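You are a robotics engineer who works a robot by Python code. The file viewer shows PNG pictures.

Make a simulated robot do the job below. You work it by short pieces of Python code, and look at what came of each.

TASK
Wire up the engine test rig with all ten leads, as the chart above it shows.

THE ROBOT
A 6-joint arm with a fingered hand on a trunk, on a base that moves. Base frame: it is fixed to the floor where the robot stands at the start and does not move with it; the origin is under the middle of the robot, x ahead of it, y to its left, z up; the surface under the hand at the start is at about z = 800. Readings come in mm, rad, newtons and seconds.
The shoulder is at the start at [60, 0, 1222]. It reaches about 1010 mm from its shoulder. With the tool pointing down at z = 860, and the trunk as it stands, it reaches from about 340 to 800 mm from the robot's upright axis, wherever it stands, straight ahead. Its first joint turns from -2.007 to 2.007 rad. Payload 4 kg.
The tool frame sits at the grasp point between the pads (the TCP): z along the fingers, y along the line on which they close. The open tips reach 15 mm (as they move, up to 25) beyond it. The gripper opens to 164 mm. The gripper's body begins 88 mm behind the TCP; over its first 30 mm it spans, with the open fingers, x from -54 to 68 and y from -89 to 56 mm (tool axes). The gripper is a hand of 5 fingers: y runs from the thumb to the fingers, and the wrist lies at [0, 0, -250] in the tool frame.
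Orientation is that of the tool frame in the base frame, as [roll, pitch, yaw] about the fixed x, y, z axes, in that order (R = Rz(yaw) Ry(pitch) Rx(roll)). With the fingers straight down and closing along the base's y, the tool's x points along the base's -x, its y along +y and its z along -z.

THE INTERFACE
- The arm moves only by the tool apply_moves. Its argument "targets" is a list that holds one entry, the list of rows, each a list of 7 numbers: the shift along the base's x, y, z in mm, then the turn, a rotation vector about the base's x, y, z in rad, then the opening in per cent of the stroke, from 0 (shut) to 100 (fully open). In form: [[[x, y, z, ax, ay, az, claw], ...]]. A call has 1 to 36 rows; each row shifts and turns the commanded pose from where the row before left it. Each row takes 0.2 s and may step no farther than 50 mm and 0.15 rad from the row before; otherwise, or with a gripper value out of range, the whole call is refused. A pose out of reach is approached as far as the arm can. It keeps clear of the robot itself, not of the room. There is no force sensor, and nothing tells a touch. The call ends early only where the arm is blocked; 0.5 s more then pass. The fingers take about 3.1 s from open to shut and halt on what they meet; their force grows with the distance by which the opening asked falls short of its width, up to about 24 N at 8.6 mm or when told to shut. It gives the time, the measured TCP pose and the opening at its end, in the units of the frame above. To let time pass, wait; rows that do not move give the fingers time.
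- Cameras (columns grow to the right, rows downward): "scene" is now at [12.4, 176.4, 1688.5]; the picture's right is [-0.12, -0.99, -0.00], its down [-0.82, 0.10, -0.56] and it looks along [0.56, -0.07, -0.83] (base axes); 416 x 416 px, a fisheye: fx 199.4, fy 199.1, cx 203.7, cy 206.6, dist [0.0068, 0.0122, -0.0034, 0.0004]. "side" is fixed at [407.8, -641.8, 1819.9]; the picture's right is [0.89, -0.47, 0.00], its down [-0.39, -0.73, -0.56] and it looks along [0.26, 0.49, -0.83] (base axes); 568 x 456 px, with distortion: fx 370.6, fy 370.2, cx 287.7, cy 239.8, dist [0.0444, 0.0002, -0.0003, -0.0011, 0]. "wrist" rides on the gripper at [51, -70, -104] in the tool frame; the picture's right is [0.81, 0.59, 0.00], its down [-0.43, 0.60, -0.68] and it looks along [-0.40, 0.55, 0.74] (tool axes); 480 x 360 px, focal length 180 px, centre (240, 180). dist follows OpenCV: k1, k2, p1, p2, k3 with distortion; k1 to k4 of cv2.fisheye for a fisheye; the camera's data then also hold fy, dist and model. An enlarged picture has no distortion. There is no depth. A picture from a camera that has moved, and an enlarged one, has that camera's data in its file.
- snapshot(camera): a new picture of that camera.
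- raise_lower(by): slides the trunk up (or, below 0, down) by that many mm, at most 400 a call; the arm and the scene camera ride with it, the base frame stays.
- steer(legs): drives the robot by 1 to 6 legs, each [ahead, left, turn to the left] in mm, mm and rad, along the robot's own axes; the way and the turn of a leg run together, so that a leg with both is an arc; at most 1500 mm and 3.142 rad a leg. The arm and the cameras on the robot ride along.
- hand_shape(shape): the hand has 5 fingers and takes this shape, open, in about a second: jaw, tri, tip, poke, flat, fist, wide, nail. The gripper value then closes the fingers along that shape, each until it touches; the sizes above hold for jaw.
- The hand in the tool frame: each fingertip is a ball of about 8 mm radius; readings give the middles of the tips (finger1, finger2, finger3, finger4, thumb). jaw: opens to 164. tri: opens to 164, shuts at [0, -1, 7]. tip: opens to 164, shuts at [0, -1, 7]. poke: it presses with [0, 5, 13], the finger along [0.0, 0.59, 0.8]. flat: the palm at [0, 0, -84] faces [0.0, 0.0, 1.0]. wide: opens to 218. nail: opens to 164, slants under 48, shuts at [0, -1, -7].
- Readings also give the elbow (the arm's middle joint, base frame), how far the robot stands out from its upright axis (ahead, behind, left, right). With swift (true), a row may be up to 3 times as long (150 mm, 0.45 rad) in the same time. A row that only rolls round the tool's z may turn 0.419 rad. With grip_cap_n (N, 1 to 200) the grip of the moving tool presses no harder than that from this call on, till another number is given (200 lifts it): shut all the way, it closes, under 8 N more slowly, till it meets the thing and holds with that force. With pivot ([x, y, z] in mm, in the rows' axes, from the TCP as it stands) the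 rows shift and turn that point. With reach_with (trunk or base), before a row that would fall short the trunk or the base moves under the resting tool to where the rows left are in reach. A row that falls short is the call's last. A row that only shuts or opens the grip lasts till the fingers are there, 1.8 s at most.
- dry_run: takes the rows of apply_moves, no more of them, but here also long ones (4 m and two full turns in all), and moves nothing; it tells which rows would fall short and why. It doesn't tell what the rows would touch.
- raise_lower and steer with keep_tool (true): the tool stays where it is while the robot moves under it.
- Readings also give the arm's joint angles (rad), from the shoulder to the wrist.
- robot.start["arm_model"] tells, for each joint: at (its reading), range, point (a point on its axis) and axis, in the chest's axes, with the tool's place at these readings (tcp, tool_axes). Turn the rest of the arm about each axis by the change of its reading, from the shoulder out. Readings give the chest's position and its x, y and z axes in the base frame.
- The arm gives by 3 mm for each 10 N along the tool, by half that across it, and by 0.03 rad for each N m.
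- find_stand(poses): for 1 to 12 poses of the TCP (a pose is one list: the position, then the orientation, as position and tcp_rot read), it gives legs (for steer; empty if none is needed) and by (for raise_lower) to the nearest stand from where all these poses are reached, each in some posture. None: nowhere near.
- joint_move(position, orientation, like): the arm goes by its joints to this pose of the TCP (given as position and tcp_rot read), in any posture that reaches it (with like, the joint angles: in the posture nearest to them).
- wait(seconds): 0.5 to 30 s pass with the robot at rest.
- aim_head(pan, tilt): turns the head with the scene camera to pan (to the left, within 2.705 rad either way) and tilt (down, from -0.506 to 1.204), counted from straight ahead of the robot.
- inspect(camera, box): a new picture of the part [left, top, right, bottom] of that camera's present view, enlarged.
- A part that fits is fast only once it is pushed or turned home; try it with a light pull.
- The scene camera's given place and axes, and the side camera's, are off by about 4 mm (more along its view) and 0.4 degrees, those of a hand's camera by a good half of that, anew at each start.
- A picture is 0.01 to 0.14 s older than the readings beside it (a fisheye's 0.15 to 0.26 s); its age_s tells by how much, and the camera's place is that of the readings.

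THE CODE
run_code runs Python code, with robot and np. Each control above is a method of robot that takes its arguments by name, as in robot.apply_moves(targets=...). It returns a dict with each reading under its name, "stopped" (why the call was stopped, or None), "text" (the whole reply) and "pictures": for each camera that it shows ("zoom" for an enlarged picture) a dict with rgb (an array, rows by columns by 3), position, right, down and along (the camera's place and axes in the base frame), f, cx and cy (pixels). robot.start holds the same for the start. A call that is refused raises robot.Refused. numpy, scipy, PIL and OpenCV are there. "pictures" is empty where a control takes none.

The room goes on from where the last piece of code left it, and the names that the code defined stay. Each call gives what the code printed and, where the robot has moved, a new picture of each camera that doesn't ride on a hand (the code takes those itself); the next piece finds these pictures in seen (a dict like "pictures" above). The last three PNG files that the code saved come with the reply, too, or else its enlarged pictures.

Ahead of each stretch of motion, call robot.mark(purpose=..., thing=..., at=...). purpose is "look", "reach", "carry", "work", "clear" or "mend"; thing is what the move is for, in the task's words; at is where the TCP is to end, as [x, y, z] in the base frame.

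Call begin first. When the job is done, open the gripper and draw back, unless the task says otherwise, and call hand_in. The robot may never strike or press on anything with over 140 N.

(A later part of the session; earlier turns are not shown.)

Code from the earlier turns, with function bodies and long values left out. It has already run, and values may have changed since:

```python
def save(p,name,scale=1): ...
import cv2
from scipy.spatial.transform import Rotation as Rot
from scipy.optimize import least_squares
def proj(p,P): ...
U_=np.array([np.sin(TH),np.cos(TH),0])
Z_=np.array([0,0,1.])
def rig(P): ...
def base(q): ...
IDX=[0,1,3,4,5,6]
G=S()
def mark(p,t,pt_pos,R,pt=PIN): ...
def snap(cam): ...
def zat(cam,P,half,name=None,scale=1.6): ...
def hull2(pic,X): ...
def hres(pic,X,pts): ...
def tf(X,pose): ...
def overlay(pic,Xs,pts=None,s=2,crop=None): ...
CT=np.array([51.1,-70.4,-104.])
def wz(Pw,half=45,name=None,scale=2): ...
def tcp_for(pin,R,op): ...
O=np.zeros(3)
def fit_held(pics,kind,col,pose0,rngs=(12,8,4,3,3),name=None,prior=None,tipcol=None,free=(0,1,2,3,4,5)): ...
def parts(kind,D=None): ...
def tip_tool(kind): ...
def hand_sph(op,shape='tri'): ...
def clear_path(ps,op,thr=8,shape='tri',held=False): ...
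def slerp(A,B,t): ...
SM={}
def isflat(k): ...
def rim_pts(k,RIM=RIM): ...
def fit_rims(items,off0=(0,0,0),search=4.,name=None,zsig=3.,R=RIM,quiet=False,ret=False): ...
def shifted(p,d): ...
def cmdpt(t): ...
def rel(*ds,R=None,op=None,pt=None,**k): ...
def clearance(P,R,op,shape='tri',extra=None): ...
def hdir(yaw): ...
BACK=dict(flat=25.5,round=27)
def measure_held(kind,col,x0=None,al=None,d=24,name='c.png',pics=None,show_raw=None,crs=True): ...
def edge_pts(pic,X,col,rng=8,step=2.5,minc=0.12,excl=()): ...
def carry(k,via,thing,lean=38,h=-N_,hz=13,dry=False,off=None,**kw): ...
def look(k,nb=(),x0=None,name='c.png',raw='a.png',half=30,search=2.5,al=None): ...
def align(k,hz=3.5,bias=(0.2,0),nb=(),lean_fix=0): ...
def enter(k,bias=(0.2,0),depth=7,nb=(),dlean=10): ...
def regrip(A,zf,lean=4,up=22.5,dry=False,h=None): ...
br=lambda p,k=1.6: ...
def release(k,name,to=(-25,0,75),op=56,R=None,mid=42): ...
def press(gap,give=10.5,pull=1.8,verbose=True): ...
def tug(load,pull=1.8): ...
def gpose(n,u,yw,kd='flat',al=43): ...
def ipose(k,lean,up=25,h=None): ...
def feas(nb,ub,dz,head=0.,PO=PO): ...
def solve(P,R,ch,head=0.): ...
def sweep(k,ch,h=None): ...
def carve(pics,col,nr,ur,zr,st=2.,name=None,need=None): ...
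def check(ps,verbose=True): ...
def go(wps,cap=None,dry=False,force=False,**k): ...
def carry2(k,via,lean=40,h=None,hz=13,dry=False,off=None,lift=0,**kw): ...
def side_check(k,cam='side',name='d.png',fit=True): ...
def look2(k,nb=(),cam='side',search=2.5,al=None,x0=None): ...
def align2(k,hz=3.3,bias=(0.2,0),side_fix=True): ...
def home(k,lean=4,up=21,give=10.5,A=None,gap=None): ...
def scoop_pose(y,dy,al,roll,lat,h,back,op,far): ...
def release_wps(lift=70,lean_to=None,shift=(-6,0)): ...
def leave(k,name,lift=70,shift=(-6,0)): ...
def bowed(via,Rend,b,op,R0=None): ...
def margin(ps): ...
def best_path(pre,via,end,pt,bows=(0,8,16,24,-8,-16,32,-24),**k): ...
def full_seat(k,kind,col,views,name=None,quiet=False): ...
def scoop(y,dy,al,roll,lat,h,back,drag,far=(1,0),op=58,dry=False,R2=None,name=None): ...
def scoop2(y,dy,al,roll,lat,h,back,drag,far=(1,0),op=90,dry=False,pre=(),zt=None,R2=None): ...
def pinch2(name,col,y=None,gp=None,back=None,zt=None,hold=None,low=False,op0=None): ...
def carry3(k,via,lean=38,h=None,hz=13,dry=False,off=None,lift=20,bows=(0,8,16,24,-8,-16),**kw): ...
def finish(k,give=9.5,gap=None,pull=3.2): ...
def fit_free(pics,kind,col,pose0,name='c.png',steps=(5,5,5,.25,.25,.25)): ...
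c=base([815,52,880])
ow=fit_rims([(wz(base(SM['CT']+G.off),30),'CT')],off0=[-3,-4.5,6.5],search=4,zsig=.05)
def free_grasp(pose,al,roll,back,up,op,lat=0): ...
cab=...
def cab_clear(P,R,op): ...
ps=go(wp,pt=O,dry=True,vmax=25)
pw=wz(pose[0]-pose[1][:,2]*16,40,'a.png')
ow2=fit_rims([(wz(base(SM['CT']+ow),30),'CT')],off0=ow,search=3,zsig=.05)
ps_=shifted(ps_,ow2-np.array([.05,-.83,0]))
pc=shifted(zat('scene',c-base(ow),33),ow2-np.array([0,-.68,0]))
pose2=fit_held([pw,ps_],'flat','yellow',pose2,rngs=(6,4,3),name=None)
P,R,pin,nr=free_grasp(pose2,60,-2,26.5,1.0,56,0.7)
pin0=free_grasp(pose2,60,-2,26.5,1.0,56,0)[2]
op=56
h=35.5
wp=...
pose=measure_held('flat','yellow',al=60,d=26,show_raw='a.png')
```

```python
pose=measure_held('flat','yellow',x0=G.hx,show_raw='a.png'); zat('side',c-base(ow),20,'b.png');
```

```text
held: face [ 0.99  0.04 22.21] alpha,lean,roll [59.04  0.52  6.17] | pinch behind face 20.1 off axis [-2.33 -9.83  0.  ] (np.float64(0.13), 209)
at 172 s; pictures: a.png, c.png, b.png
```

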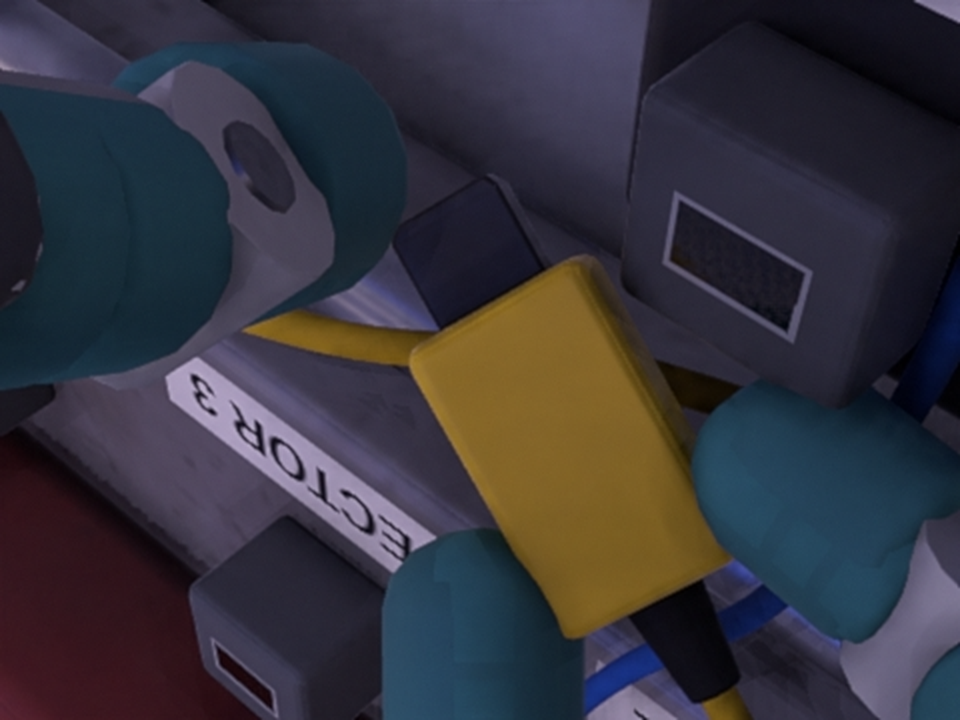

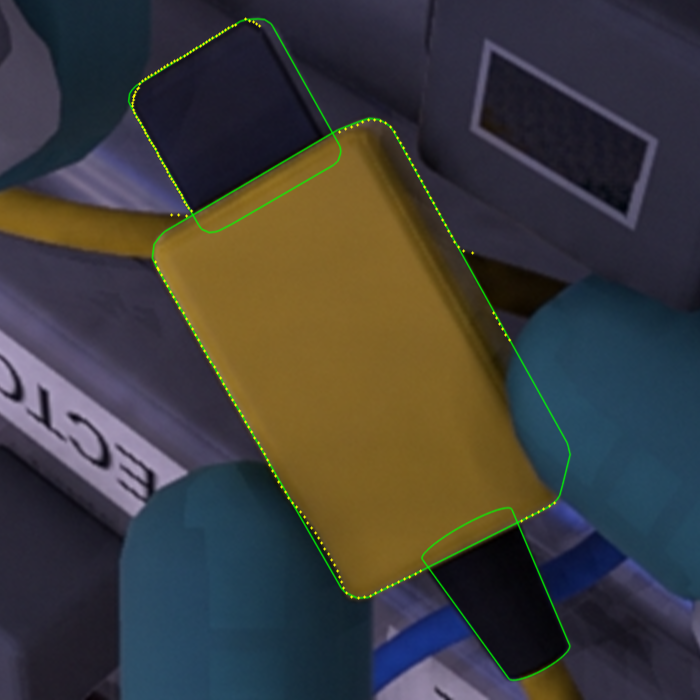

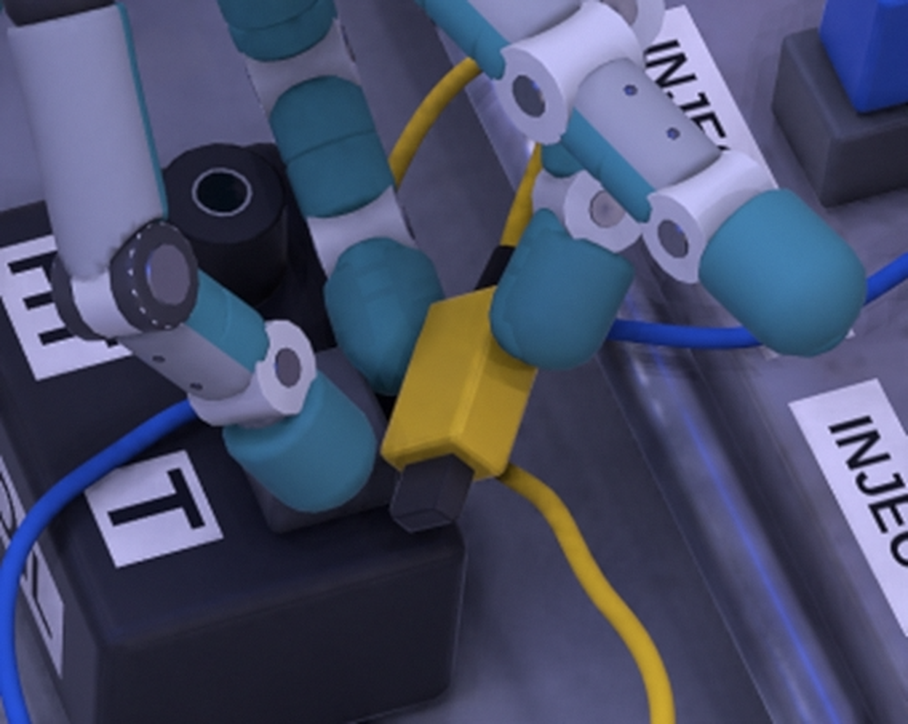

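```python
G.thing='yellow lead into COIL T'; tt=tip_tool('flat'); t0=rig(G.cP+G.cR@tt); print(t0)
via=[(t0+[4,0,10],.02),(t0+[2,8,34],.3),((792,55,905),.8)]
ps=carry3('CT',via,lean=45,off=(-2.4,-5,6.3),lift=0,dry=True,vmax=20); print(G.qs[::2])
if not G.problem:
    carry3('CT',via,lean=45,off=(-2.4,-5,6.3),lift=0,vmax=20); look2('CT',search=4,al=59); save(snap('wrist'),'b.png',2)
```

```text
[798.64  29.63 870.72]
  bow 8 margin 0.10 min|J6| 0.10 step 0.12
  rows 14 q end [-0.06  0.04  2.24 -0.64  0.1   0.73] min|J6| 0.1 max step 0.12
  near: {}
[[-0.3   0.56  1.51 -0.75  1.32  0.04]
 [-0.28  0.43  1.62 -0.72  1.17  0.14]
 [-0.26  0.3   1.76 -0.72  0.98  0.28]
 [-0.21  0.19  1.89 -0.68  0.78  0.39]
 [-0.17  0.1   2.03 -0.66  0.55  0.5 ]
 [-0.12  0.03  2.15 -0.66  0.32  0.63]
 [-0.06  0.03  2.23 -0.55  0.12  0.64]]
  bow 8 margin 0.10 min|J6| 0.10 step 0.12
  rows 14 q end [-0.06  0.04  2.24 -0.64  0.1   0.73] min|J6| 0.1 max step 0.12
  near: {}
  rows 14 q end [-0.06  0.04  2.24 -0.64  0.1   0.73] min|J6| 0.1 max step 0.12
t 174.9 stopped None | tcp rig [778.08  57.15 906.1 ] meas-cmd [-0.14  0.07  0.99] rot [-1.4  0.6 -4.6] w 36.6 q [-0.06  0.04  2.23 -0.65  0.11  0.73]
   tips [[111.8, -36.4, -11.0], [16.0, 20.9, 7.2], [-16.0, 20.5, 7.9], [-110.9, -35.6, -9.7], [-0.1, -26.2, 6.2]]
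  held: face [ 0.04 -1.65 20.76] alpha,lean,roll [61.96 -1.73 -1.42] | pinch behind face 25.9 off axis [-0.8  -1.17  0.  ] (np.float64(0.23), 189)
  rims: shift [-3.33 -4.37  6.13] res 0.23 [('CT', 28)]
  own rim [0. 0. 0.] tip - hole [-1.67 -2.37 13.12] tilt n,u deg [-16.76  -2.54] width axis [-0.13  0.99 -0.01]
  fixed rim [-0.01 -0.92  0.  ] hole correction [ 0.64 -0.16 -0.29] n 23
  => tip - hole [-2.31 -2.21 13.41]
at 175 s; pictures: scene, side, d.png, a.png, b.png
```

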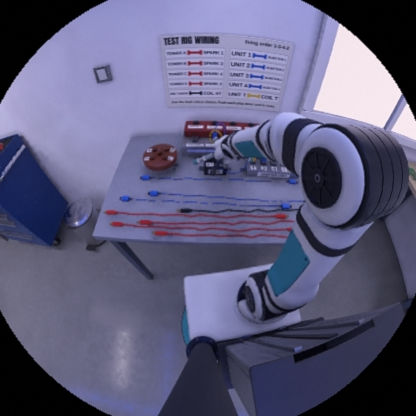

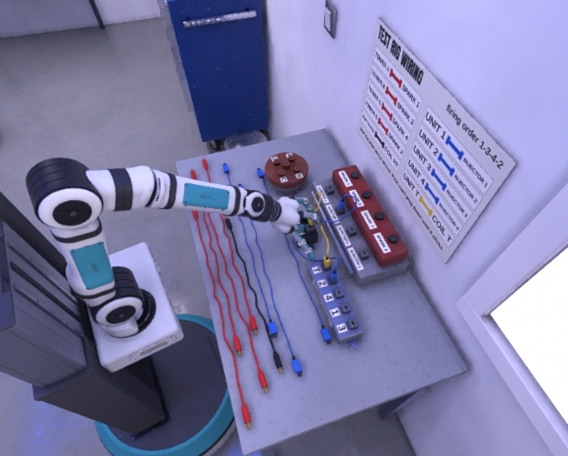

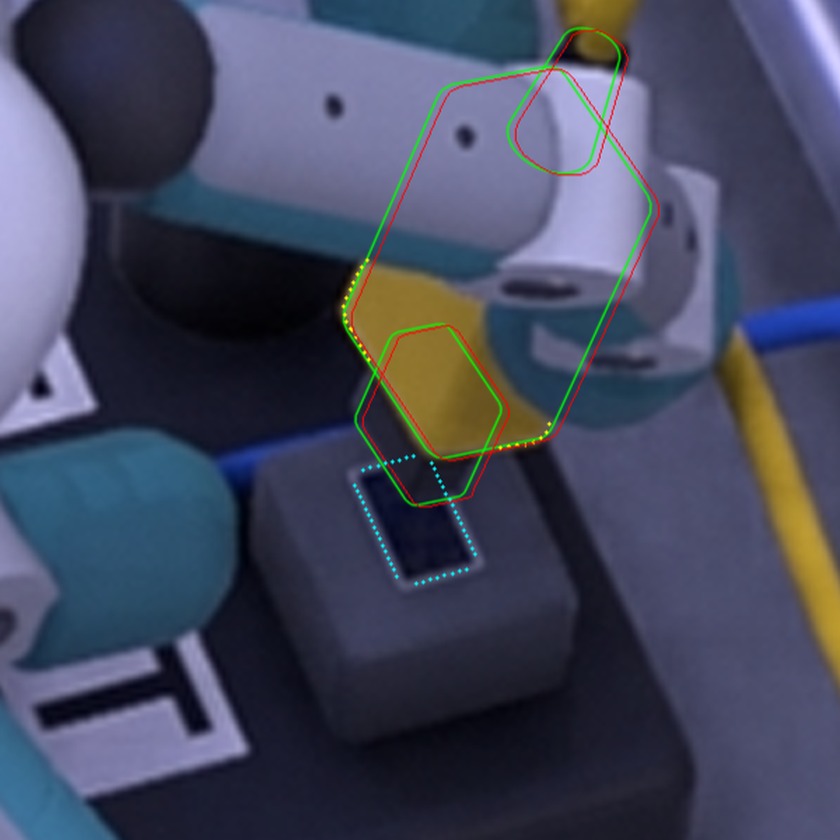

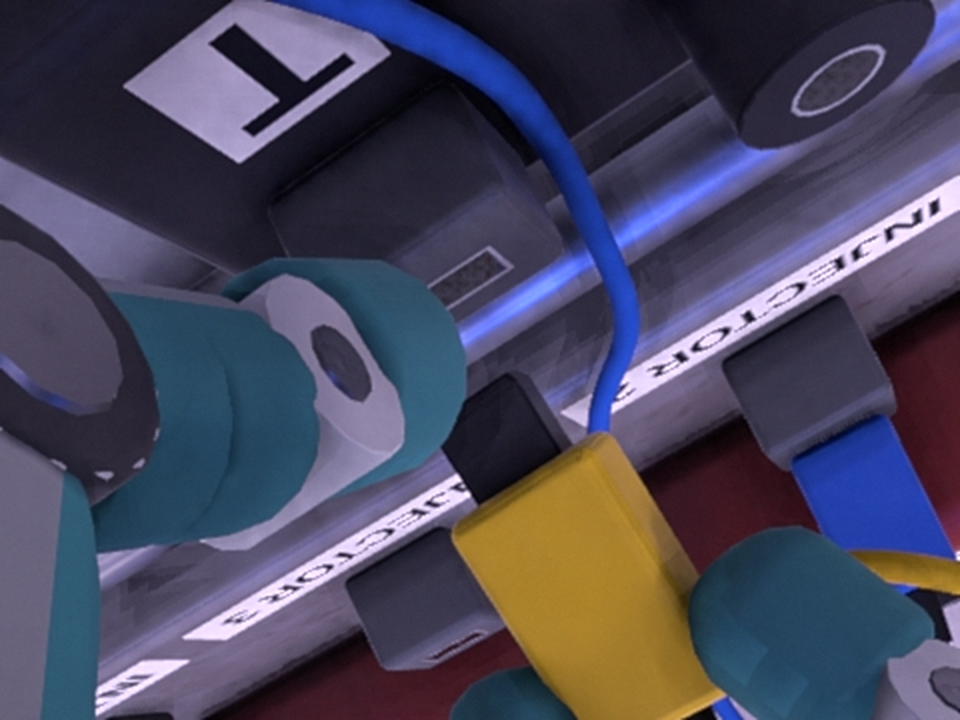

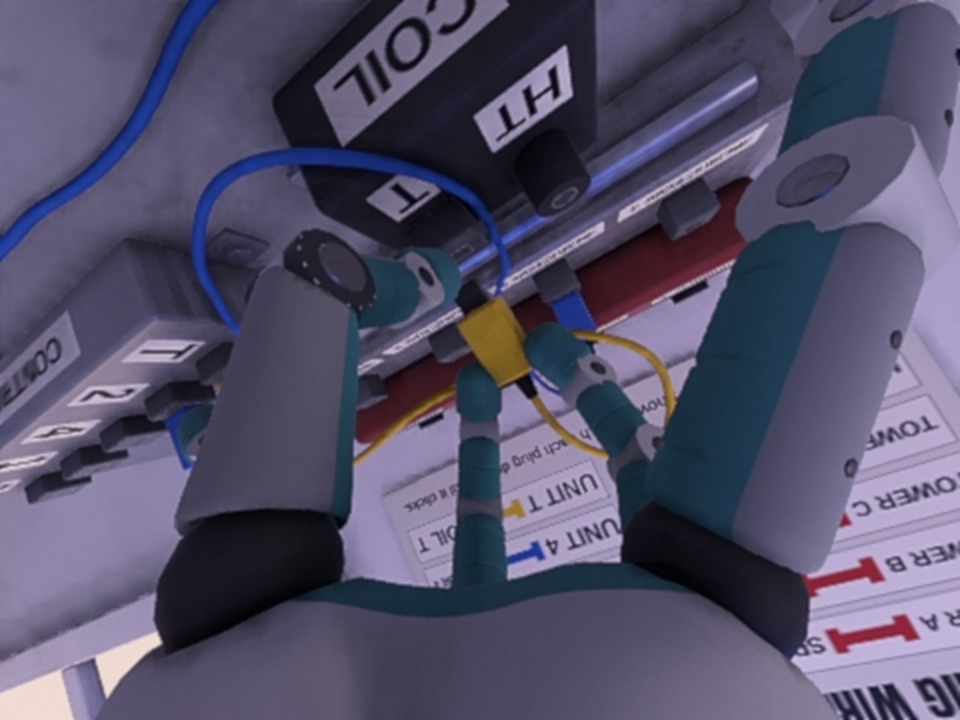

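```python
align2('CT',hz=3.8,bias=(0,0)); look2('CT')
```

```text
t 176.0 stopped None | tcp rig [781.41  60.5  897.  ] meas-cmd [ 0.95 -0.02  1.5 ] rot [-1.7  7.  -2.5] w 35.5 q [-0.12  0.08  2.21 -1.16  0.22  1.39]
   tips [[111.8, -36.4, -11.0], [16.0, 22.4, 7.2], [-14.4, 21.0, 7.4], [-110.9, -35.6, -9.7], [-0.1, -26.2, 6.2]]
  held: face [ 1.02 -1.39 21.23] alpha,lean,roll [62.57 -0.07  0.97] | pinch behind face 26.9 off axis [-0.29 -1.73  0.  ] (np.float64(0.17), 200)
  rims: shift [-3.03 -5.32  5.78] res 0.19 [('CT', 16)]
  own rim [0. 0. 0.] tip - hole [0.62 2.09 3.7 ] tilt n,u deg [-17.86   1.61] width axis [0.05 1.   0.01]
  fixed rim [ 0.01 -0.89  0.  ] hole correction [-0.75  0.31  0.32] n 24
  => tip - hole [1.37 1.78 3.38]
at 176 s; pictures: scene, side, b.png, d.png, a.png
```

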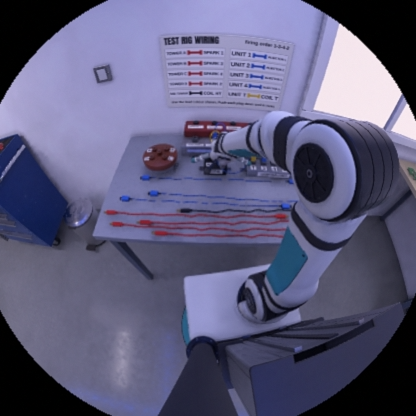

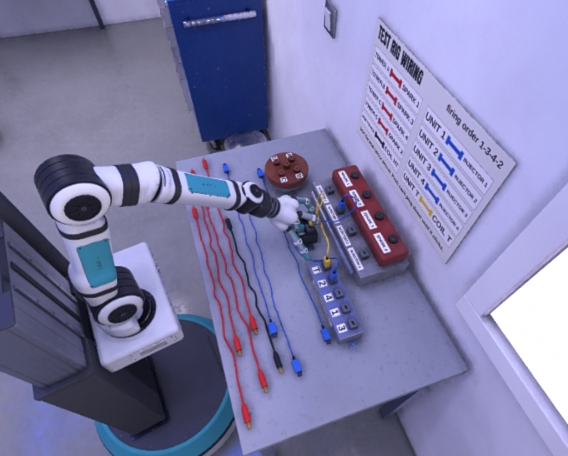

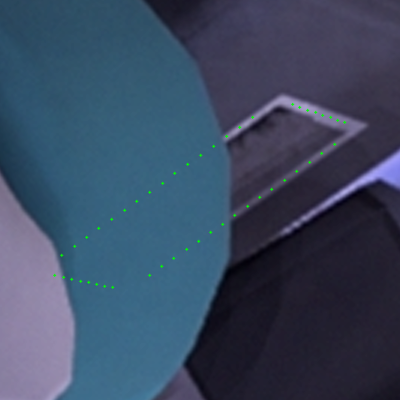

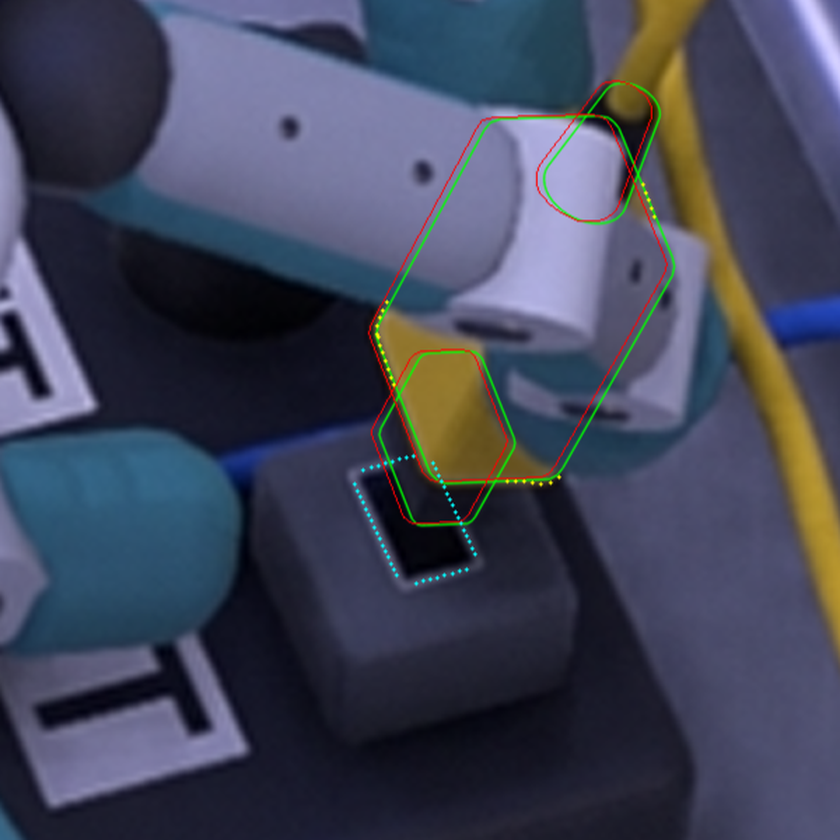

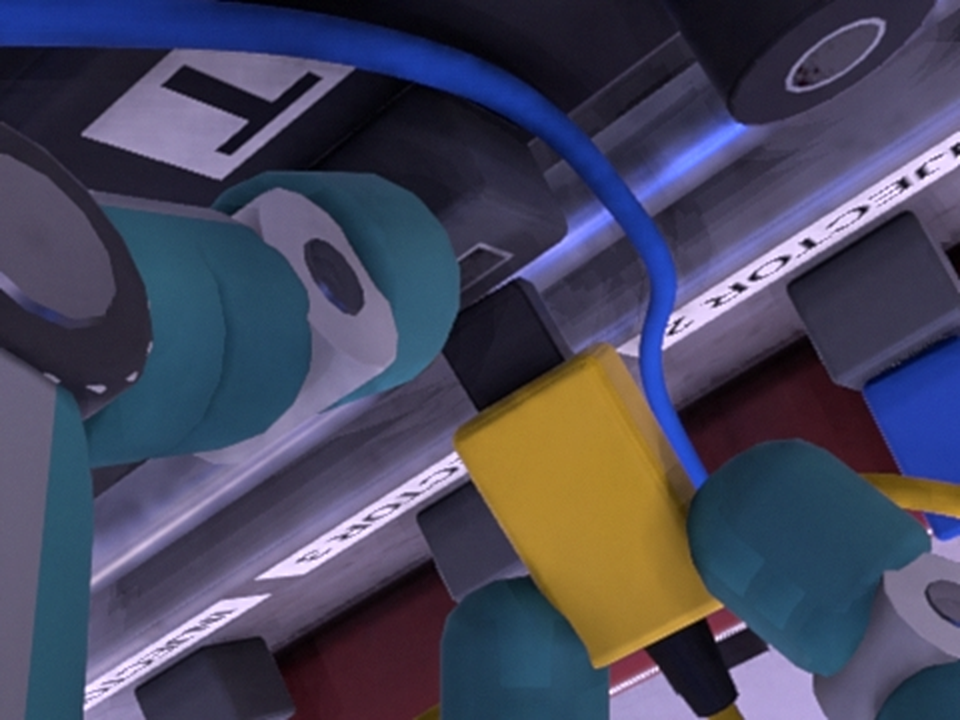

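```python
align2('CT',hz=3.2,bias=(0,0),side_fix=False); look2('CT')
```

```text
t 176.7 stopped None | tcp rig [779.3   59.06 895.9 ] meas-cmd [0.21 0.31 0.58] rot [-2.7  8.  -3.5] w 36.2 q [-0.12  0.07  2.22 -1.16  0.21  1.39]
   tips [[111.8, -36.4, -11.0], [16.0, 22.4, 7.2], [-14.8, 19.6, 5.7], [-110.9, -35.6, -9.7], [-0.1, -26.2, 6.2]]
  held: face [ 1.11 -1.73 20.92] alpha,lean,roll [61.32 -0.32  3.22] | pinch behind face 26.9 off axis [-0.75 -1.75 -0.  ] (np.float64(0.21), 216)
  rims: shift [-3.48 -4.9   5.94] res 0.29 [('CT', 20)]
  own rim [0. 0. 0.] tip - hole [-0.56 -0.1   3.26] tilt n,u deg [-16.67   1.29] width axis [ 0.08  1.   -0.  ]
  fixed rim [-0.04 -1.02  0.  ] hole correction [-0.18  0.07  0.08] n 23
  => tip - hole [-0.37 -0.17  3.18]
at 177 s; pictures: scene, side, b.png, d.png, a.png
```

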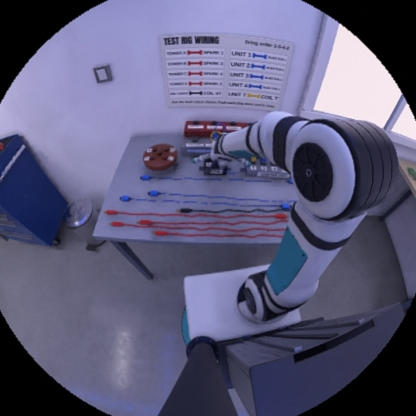

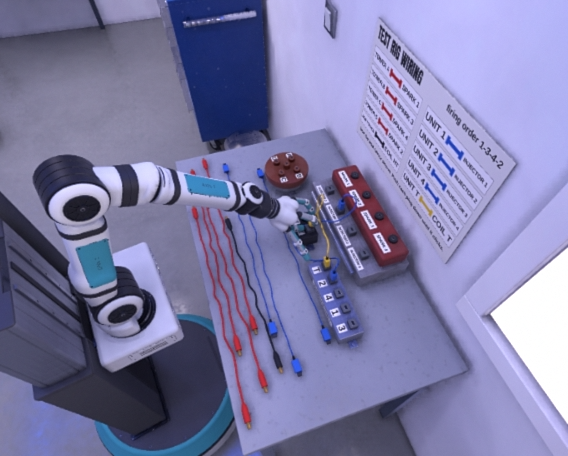

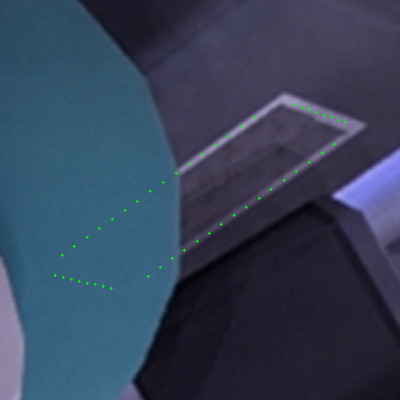

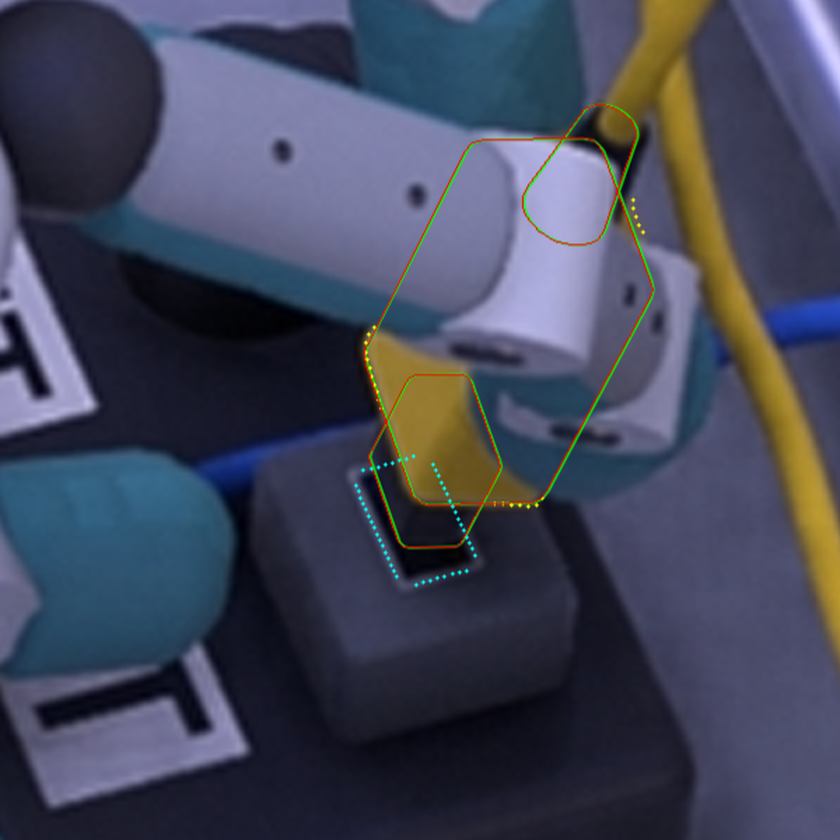

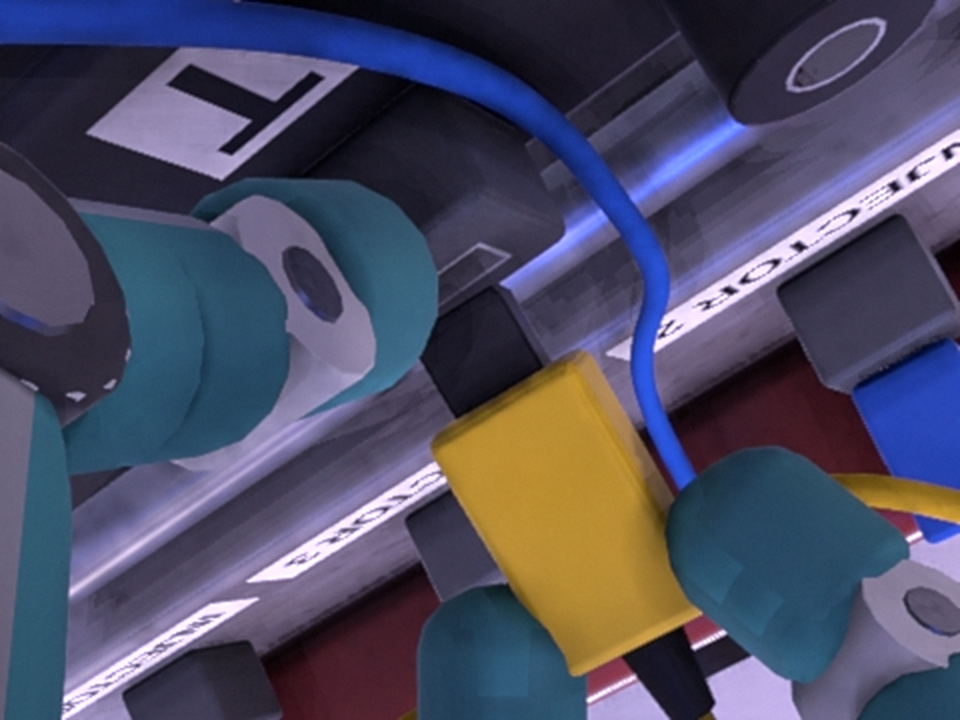

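```python
def enter2(k,bias=(0.1,0),depth=5.5,lean_to=29,rotfix=.6):
    kd=G.kind; tt=cmdpt(tip_tool(kd)); R=G.cR; Rw=G.R@G.held[1]; side=np.cross(Z_,G.h); G.mc0=float(np.mean([(l[1]-l[3])[2] for l in G.log[-2:]]))
    if kd=='flat':
        x=Rw[:,0]; w=np.cross(x,U_*np.sign(x@U_))
        if np.linalg.norm(w)>.03: R=Rot.from_rotvec(w*rotfix).as_matrix()@R
    d=G.hole+[bias[0],bias[1],0]-G.tipw; p=G.cP+G.cR@tt+base([d[0],d[1],0]); z0=d[2]
    mid=(G.tips[1]+G.tips[2])/2; a=R@G.cR.T@Rw[:,2]; L=(tip_tool(kd)-mid)@G.held[1][:,2]; arm=-a*L; sw=-arm*[1,1,0]; up=L-arm[2]
    pc=tt-L*G.cR.T@Rw[:,2]; p=p+arm; dl=np.degrees(np.arccos(-R[2,2]))-lean_to
    R2=max([Rot.from_rotvec(s_*side*np.radians(dl)).as_matrix()@R for s_ in(1,-1)],key=lambda m:-m[2,2])
    op=G.open; wp=[(p+[0,0,z0*.35],R,op),(p+[0,0,z0-1],R,op),(p+sw*.55+[0,0,z0-3.5+up*.4],slerp(R,R2,.15),op),(p+sw+[0,0,z0-depth+up*.6],slerp(R,R2,.55),op),(p+sw*1.05+[0,0,z0-depth-1.5+up*.6],R2,op)]
    mark('work',G.thing,p+[0,0,z0-depth],R2,pc); go(wp,pt=pc,vmax=3.6,wmax=.1,ease=False)
    return held_now(k)
def held_now(k,d=None):
    kd=G.kind; al=np.degrees(np.arccos(-G.R[2,2])); pose=measure_held(kd,G.col,al=al,d=d or BACK[kd]-1.5); G.pose=pose; load=(G.P-G.cP)[2]-G.mc0
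    save(br(wz(base(G.hole+[0,0,10]),45),1.5),'a.png',2)
    a=pose[1][:,2]; G.gap=rig(pose[0])[2]+load-G.hole[2]
    print('  load %.1f gap about %.1f'%(load,G.gap),'face - hole',rig(pose[0])[:2]-G.hole[:2],'tilt',np.degrees(np.arcsin(rig(a)[:2])))
enter2('CT',depth=5.5)
```

```text
t 178.4 stopped None | tcp rig [766.74  59.83 895.4 ] meas-cmd [0.35 1.1  3.06] rot [-1.1 -0.8 -1.2] w 36.5 q [-0.07  0.11  2.06 -0.17  0.47  0.35]
   tips [[111.8, -36.4, -11.0], [14.3, 20.4, 5.8], [-15.1, 22.0, 7.4], [-111.1, -34.9, -9.9], [-0.1, -26.2, 6.2]]
  held: face [-0.65 10.47 24.69] alpha,lean,roll [34.77 -2.25 -3.51] | pinch behind face 21.0 off axis [-0.48 -1.53  0.  ] (np.float64(0.17), 187)
  load 2.0 gap about 12.2 face - hole [-2.33 -1.33] tilt [-5.73 -0.73]
at 178 s; pictures: scene, side, c.png, a.png
```

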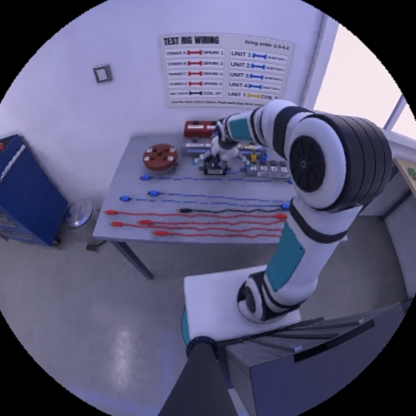

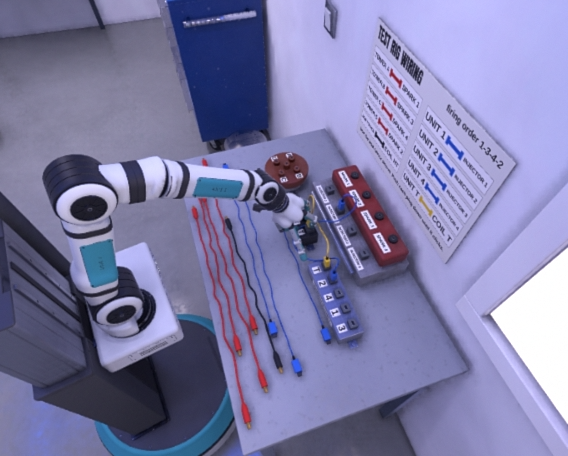

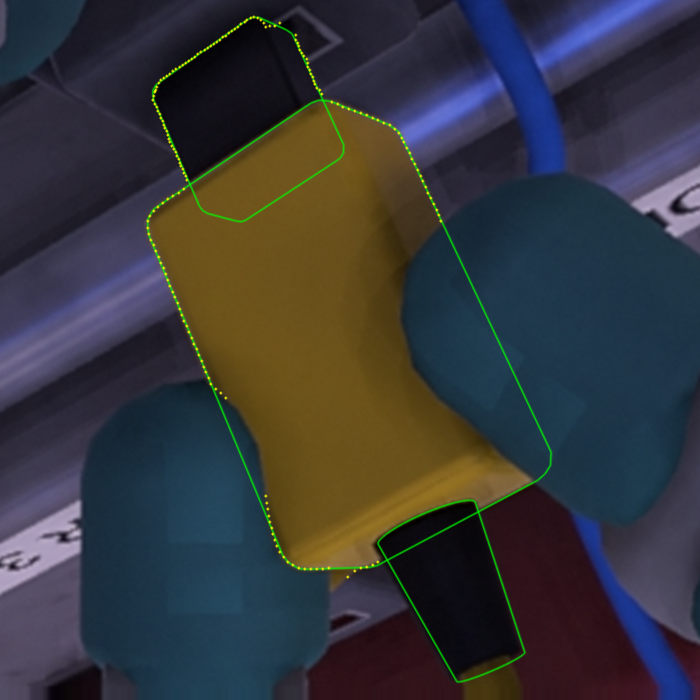

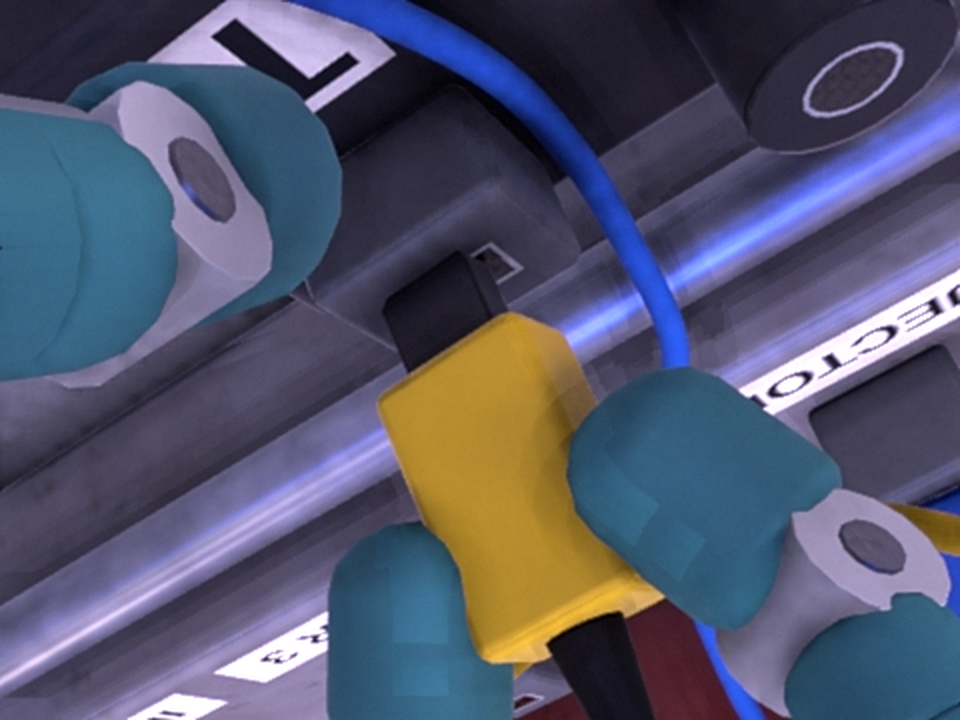

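```python
mark('mend',G.thing,G.cP,G.cR,O)
rel([0,0,4.5],[2.0,1.3,1.5],vmax=4.5,ease=False); look2('CT',search=3)
```

```text
t 179.3 stopped None | tcp rig [767.92  58.7  899.6 ] meas-cmd [-0.46 -1.33  1.26] rot [-2.2  4.2 -2. ] w 35.8 q [-0.07  0.11  2.05 -0.17  0.49  0.35]
   tips [[111.8, -36.4, -11.0], [15.2, 18.5, 6.1], [-14.8, 20.1, 5.6], [-111.1, -34.9, -9.9], [-0.1, -26.2, 6.2]]
  held: face [ 0.67  8.45 24.48] alpha,lean,roll [34.24 -1.4   1.3 ] | pinch behind face 21.5 off axis [-1.03 -1.49 -0.  ] (np.float64(0.25), 189)
  rims: shift [-1.42 -4.7   5.82] res 0.18 [('CT', 28)]
  own rim [0. 0. 0.] tip - hole [-5.57  1.13  4.7 ] tilt n,u deg [-5.5   0.07] width axis [0.01 1.   0.  ]
  fixed rim [ 0.71 -0.89 -0.  ] hole correction [-1.46  0.51  0.98] n 27
  => tip - hole [-4.12  0.62  3.72]
at 179 s; pictures: scene, side, b.png, d.png, a.png
```

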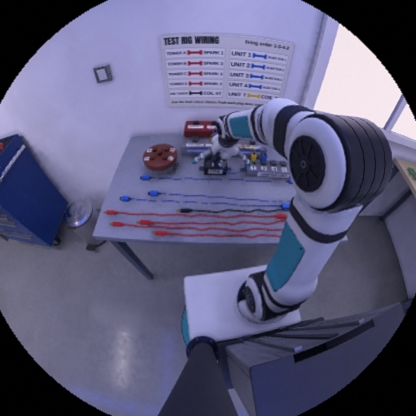

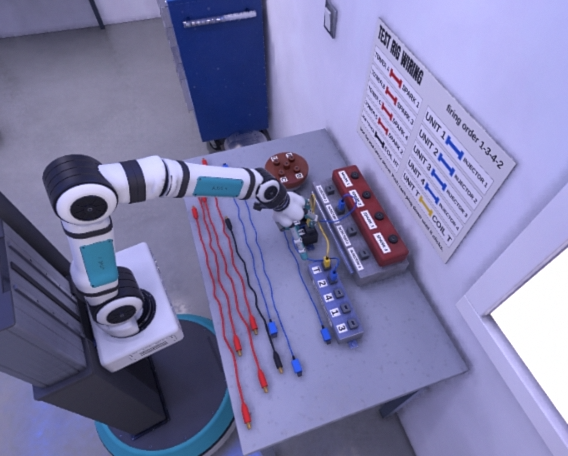

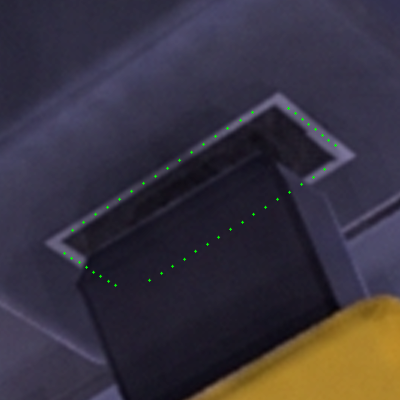

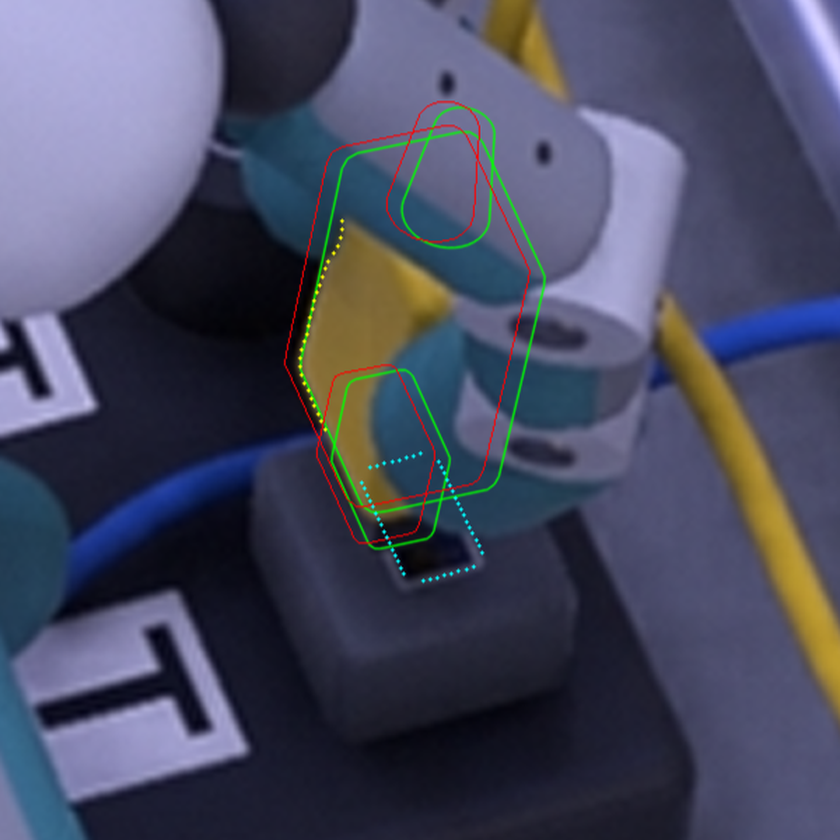

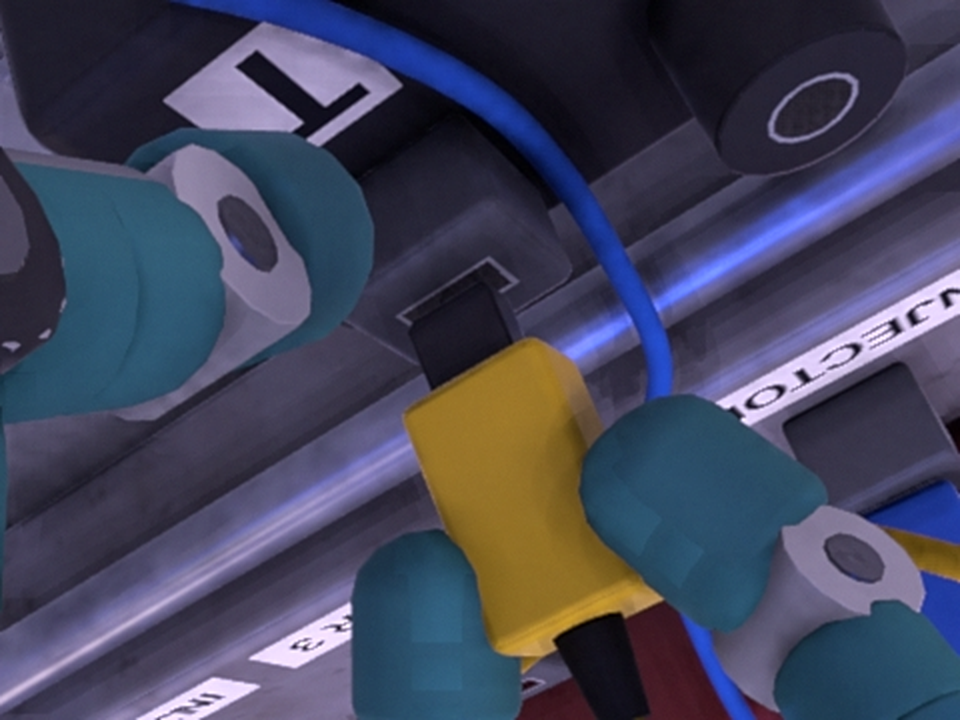

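```python
SIDEOFF={'CT':np.array([0.,-.9,0]),'UT':np.array([.25,-.3,0])}
def cache_side(ks):
    for k in ks:
        if k in SIDEOFF or k in G.plugged: continue
        p=zat('side',base(SM[k]+[0,0,15]),38); o,ob=fit_rims([(p,k)],zsig=.05,quiet=True,search=2.5,ret=True); n_=len(ob[0][2])
        if n_>=(42 if isflat(k) else 36): SIDEOFF[k]=o
        print(k,o,n_,end=' | ')
    print()
def side_check(k,cam='side',name='d.png',fit=True):
    pic=zat(cam,base(SM[k]+[0,0,15]),38 if cam=='side' else 33)
    o=SIDEOFF[k] if (cam=='side' and k in SIDEOFF) else fit_rims([(pic,k)],zsig=.05,quiet=True,search=2); PT=parts(G.kind)
    d=base(G.hole)-(G.cP+G.R@CT); d=d/abs(d[2])*-1
    mk=lambda w:(G.pose[0]-base(G.hole)+base(SM[k]+o)-d*w[0],G.pose[1]); w=np.array([0.])
    for rg in (10,5,3):
        M={j:tf(v,mk(w)) for j,v in PT.items()}; e=edge_pts(pic,M['body'],G.col,rng=rg,excl=[M[j] for j in M if j!='body'],step=1.5)
        if len(e)<8: print('  no edges'); w=np.array([0.]); break
        s=least_squares(lambda w:hres(pic,tf(PT['body'],mk(w)),e)-.25,w,loss='cauchy',f_scale=.5); w=s.x
    corr=rig(d*w[0]); print('  fixed rim',o,'hole correction',corr,'n',len(e))
    im=overlay(pic,[tf(v,mk(w)) for v in PT.values()],e,4,None)
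    for v in PT.values(): cv2.polylines(im,[np.round(hull2(pic,tf(v,mk([0])))[0]*4).astype(np.int32)],True,(255,0,0),1)
    for x in proj(pic,base(SM[k]+o+rim_pts(k)[0])): cv2.circle(im,tuple(np.round(x*4-.5).astype(int).tolist()),1,(0,255,255),-1)
    c=proj(pic,base(SM[k]+[0,0,15]))*4; save(cv2.getRectSubPix(im,(600,600),(float(c[0]),float(c[1]))),name,1.2); return corr
cache_side(list(SM))
look2('CT'); align2('CT',hz=3.0,bias=(0.1,0),side_fix=False); look2('CT')
```

```text
U4 [-0.28 -0.84  0.  ] 48 | U1 [-0.49 -1.3   0.  ] 48 | U3 [-0.65 -1.59  0.  ] 48 | I1 [0.94 0.7  0.  ] 48 | S1 [ 1.56  0.73 -0.  ] 40 | S2 [ 1.11  0.23 -0.  ] 40 | I3 [ 0.12 -0.75  0.  ] 48 | S3 [ 0.77 -0.75 -0.  ] 40 | I4 [-0.34 -1.4   0.  ] 48 | S4 [ 0.34 -1.5  -0.  ] 40 | HT [ 2.06 -1.55  0.  ] 7 | M [1.09 0.86 0.  ] 40 | A [1.24 0.75 0.  ] 40 | B [1.15 0.51 0.  ] 40 | C [0.73 0.82 0.  ] 40 | D [0.73 1.12 0.  ] 40 | 
  held: face [ 0.68  8.43 24.44] alpha,lean,roll [34.26 -1.38  1.41] | pinch behind face 21.5 off axis [-1.03 -1.46 -0.  ] (np.float64(0.24), 182)
  rims: shift [-2.44 -4.38  6.52] res 0.16 [('CT', 28)]
  own rim [0. 0. 0.] tip - hole [-4.6   0.82  4.02] tilt n,u deg [-5.52  0.09] width axis [0.01 1.   0.  ]
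  fixed rim [ 0.  -0.9  0. ] hole correction [-1.26  0.44  0.85] n 27
  => tip - hole [-3.34  0.38  3.17]
t 180.1 stopped None | tcp rig [770.73  58.23 899.3 ] meas-cmd [-1.09 -1.43  1.14] rot [-2.2  4.2 -2. ] w 35.7 q [-0.07  0.12  2.04 -0.17  0.49  0.34]
   tips [[111.8, -36.4, -11.0], [15.5, 20.2, 7.6], [-14.8, 20.1, 5.6], [-111.1, -34.9, -9.9], [-0.1, -26.2, 6.2]]
  held: face [ 0.57  9.57 25.29] alpha,lean,roll [34.5  -1.38  1.07] | pinch behind face 21.4 off axis [-0.77 -1.85 -0.  ] (np.float64(0.27), 182)
  rims: shift [-0.83 -5.08  5.76] res 0.22 [('CT', 35)]
  own rim [0. 0. 0.] tip - hole [-1.41  1.06  4.41] tilt n,u deg [-5.76  0.09] width axis [0. 1. 0.]
  fixed rim [ 0.  -0.9  0. ] hole correction [-2.18  0.78  1.5 ] n 27
  => tip - hole [0.77 0.28 2.91]
at 180 s; pictures: scene, side, b.png, d.png, a.png
```

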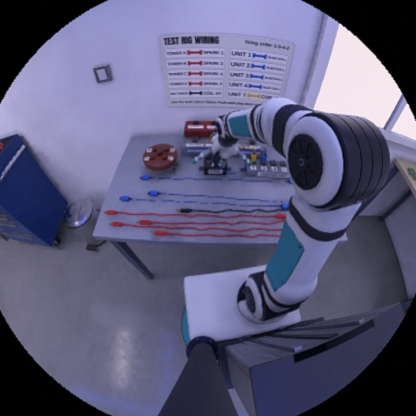

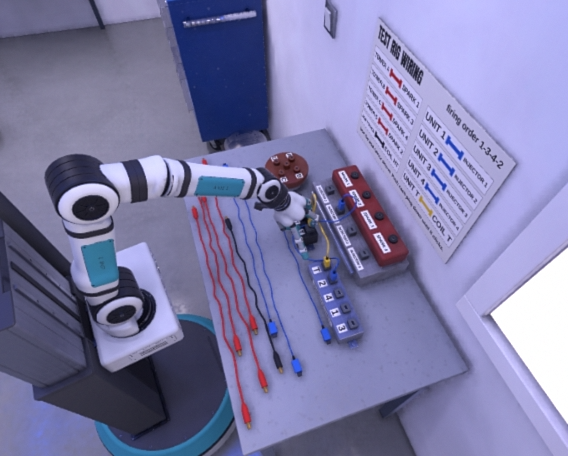

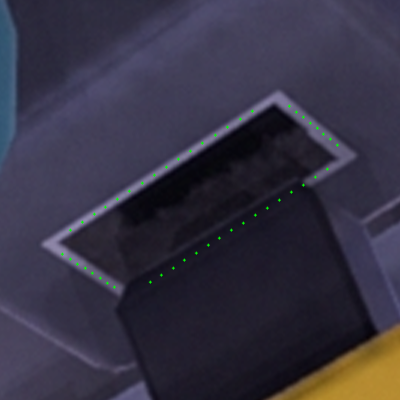

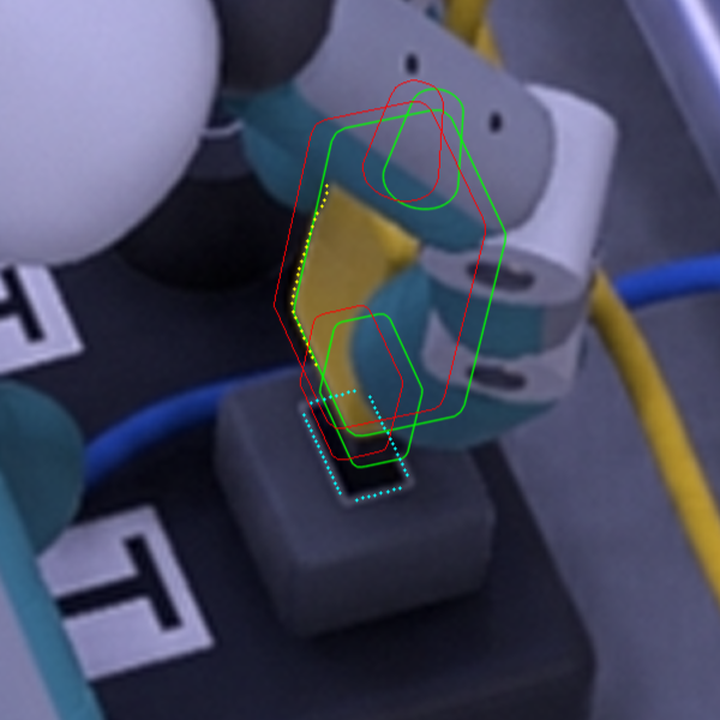

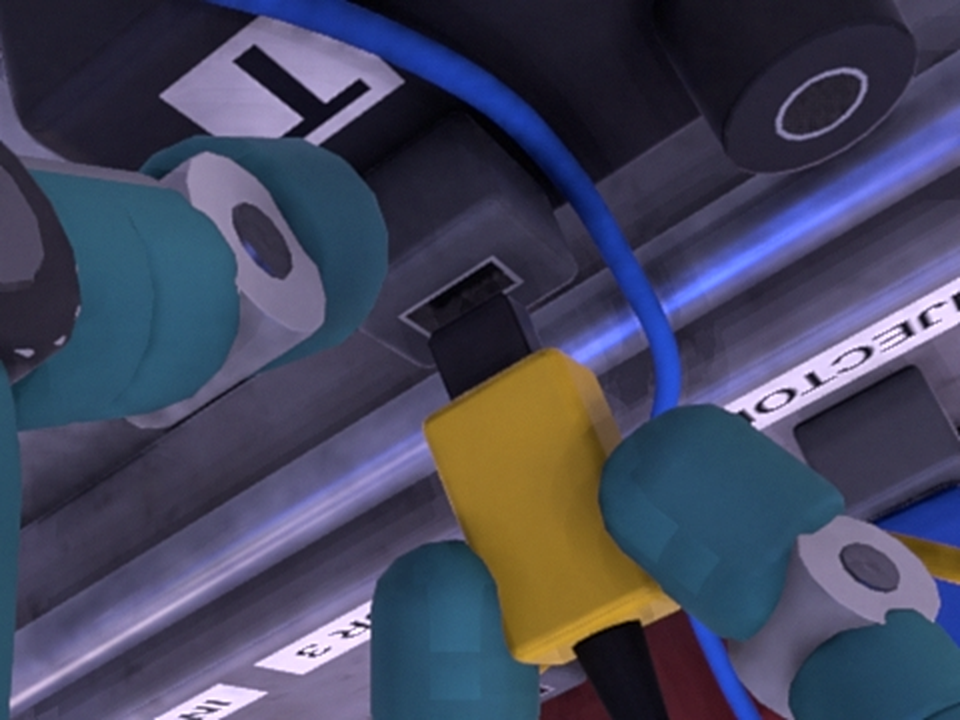

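```python
def enter2(k,bias=(0.1,0),depth=6,lean_to=29,rotfix=0):
    kd=G.kind; tt=cmdpt(tip_tool(kd)); R=G.cR; Rw=G.R@G.held[1]; side=np.cross(Z_,G.h); G.mc0=float(np.mean([(l[1]-l[3])[2] for l in G.log[-2:]]))
    d=G.hole+[bias[0],bias[1],0]-G.tipw; p=G.cP+G.cR@tt+base([d[0],d[1],0]); z0=d[2]
    mid=(G.tips[1]+G.tips[2])/2; a=Rw[:,2]; L=(tip_tool(kd)-mid)@G.held[1][:,2]; arm=-a*L; sw=-arm*[1,1,0]; up=L-arm[2]
    pc=tt-L*G.cR.T@Rw[:,2]; p=p+arm; dl=np.degrees(np.arccos(-R[2,2]))-lean_to
    R2=max([Rot.from_rotvec(s_*side*np.radians(dl)).as_matrix()@R for s_ in(1,-1)],key=lambda m:-m[2,2]) if dl>2 else R
    op=G.open; d1=3.3 if kd=='flat' else 4.5
    wp=[(p+[0,0,z0*.3],R,op),(p+[0,0,z0-.5],R,op),(p+sw*.05+[0,0,z0-d1],R,op),(p+sw*.55+[0,0,z0-d1-1.2+up*.3],slerp(R,R2,.3),op),(p+sw+[0,0,z0-depth+up*.6],slerp(R,R2,.75),op),(p+sw+[0,0,z0-depth-1+up*.6],R2,op)]
    mark('work',G.thing,p+[0,0,z0-depth],R2,pc); go(wp,pt=pc,vmax=3.4,wmax=.1,ease=False)
    return held_now(k)
enter2('CT')
```

```text
t 181.3 stopped None | tcp rig [767.77  59.69 891.3 ] meas-cmd [-0.14  0.26  2.95] rot [-3.1 -0.8 -1.2] w 36.8 q [-0.07  0.12  2.06 -0.18  0.46  0.36]
   tips [[111.8, -36.4, -11.0], [15.9, 22.1, 8.1], [-14.5, 22.0, 6.9], [-111.3, -35.9, -9.0], [-0.1, -26.2, 6.2]]
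  held: face [ 0.48 12.46 24.07] alpha,lean,roll [24.9  -5.04  2.26] | pinch behind face 19.0 off axis [-1.38  1.78  0.  ] (np.float64(0.39), 170)
  load 1.8 gap about 8.3 face - hole [-0.02 -0.1 ] tilt [ 4.16 -3.5 ]
at 181 s; pictures: scene, side, c.png, a.png
```

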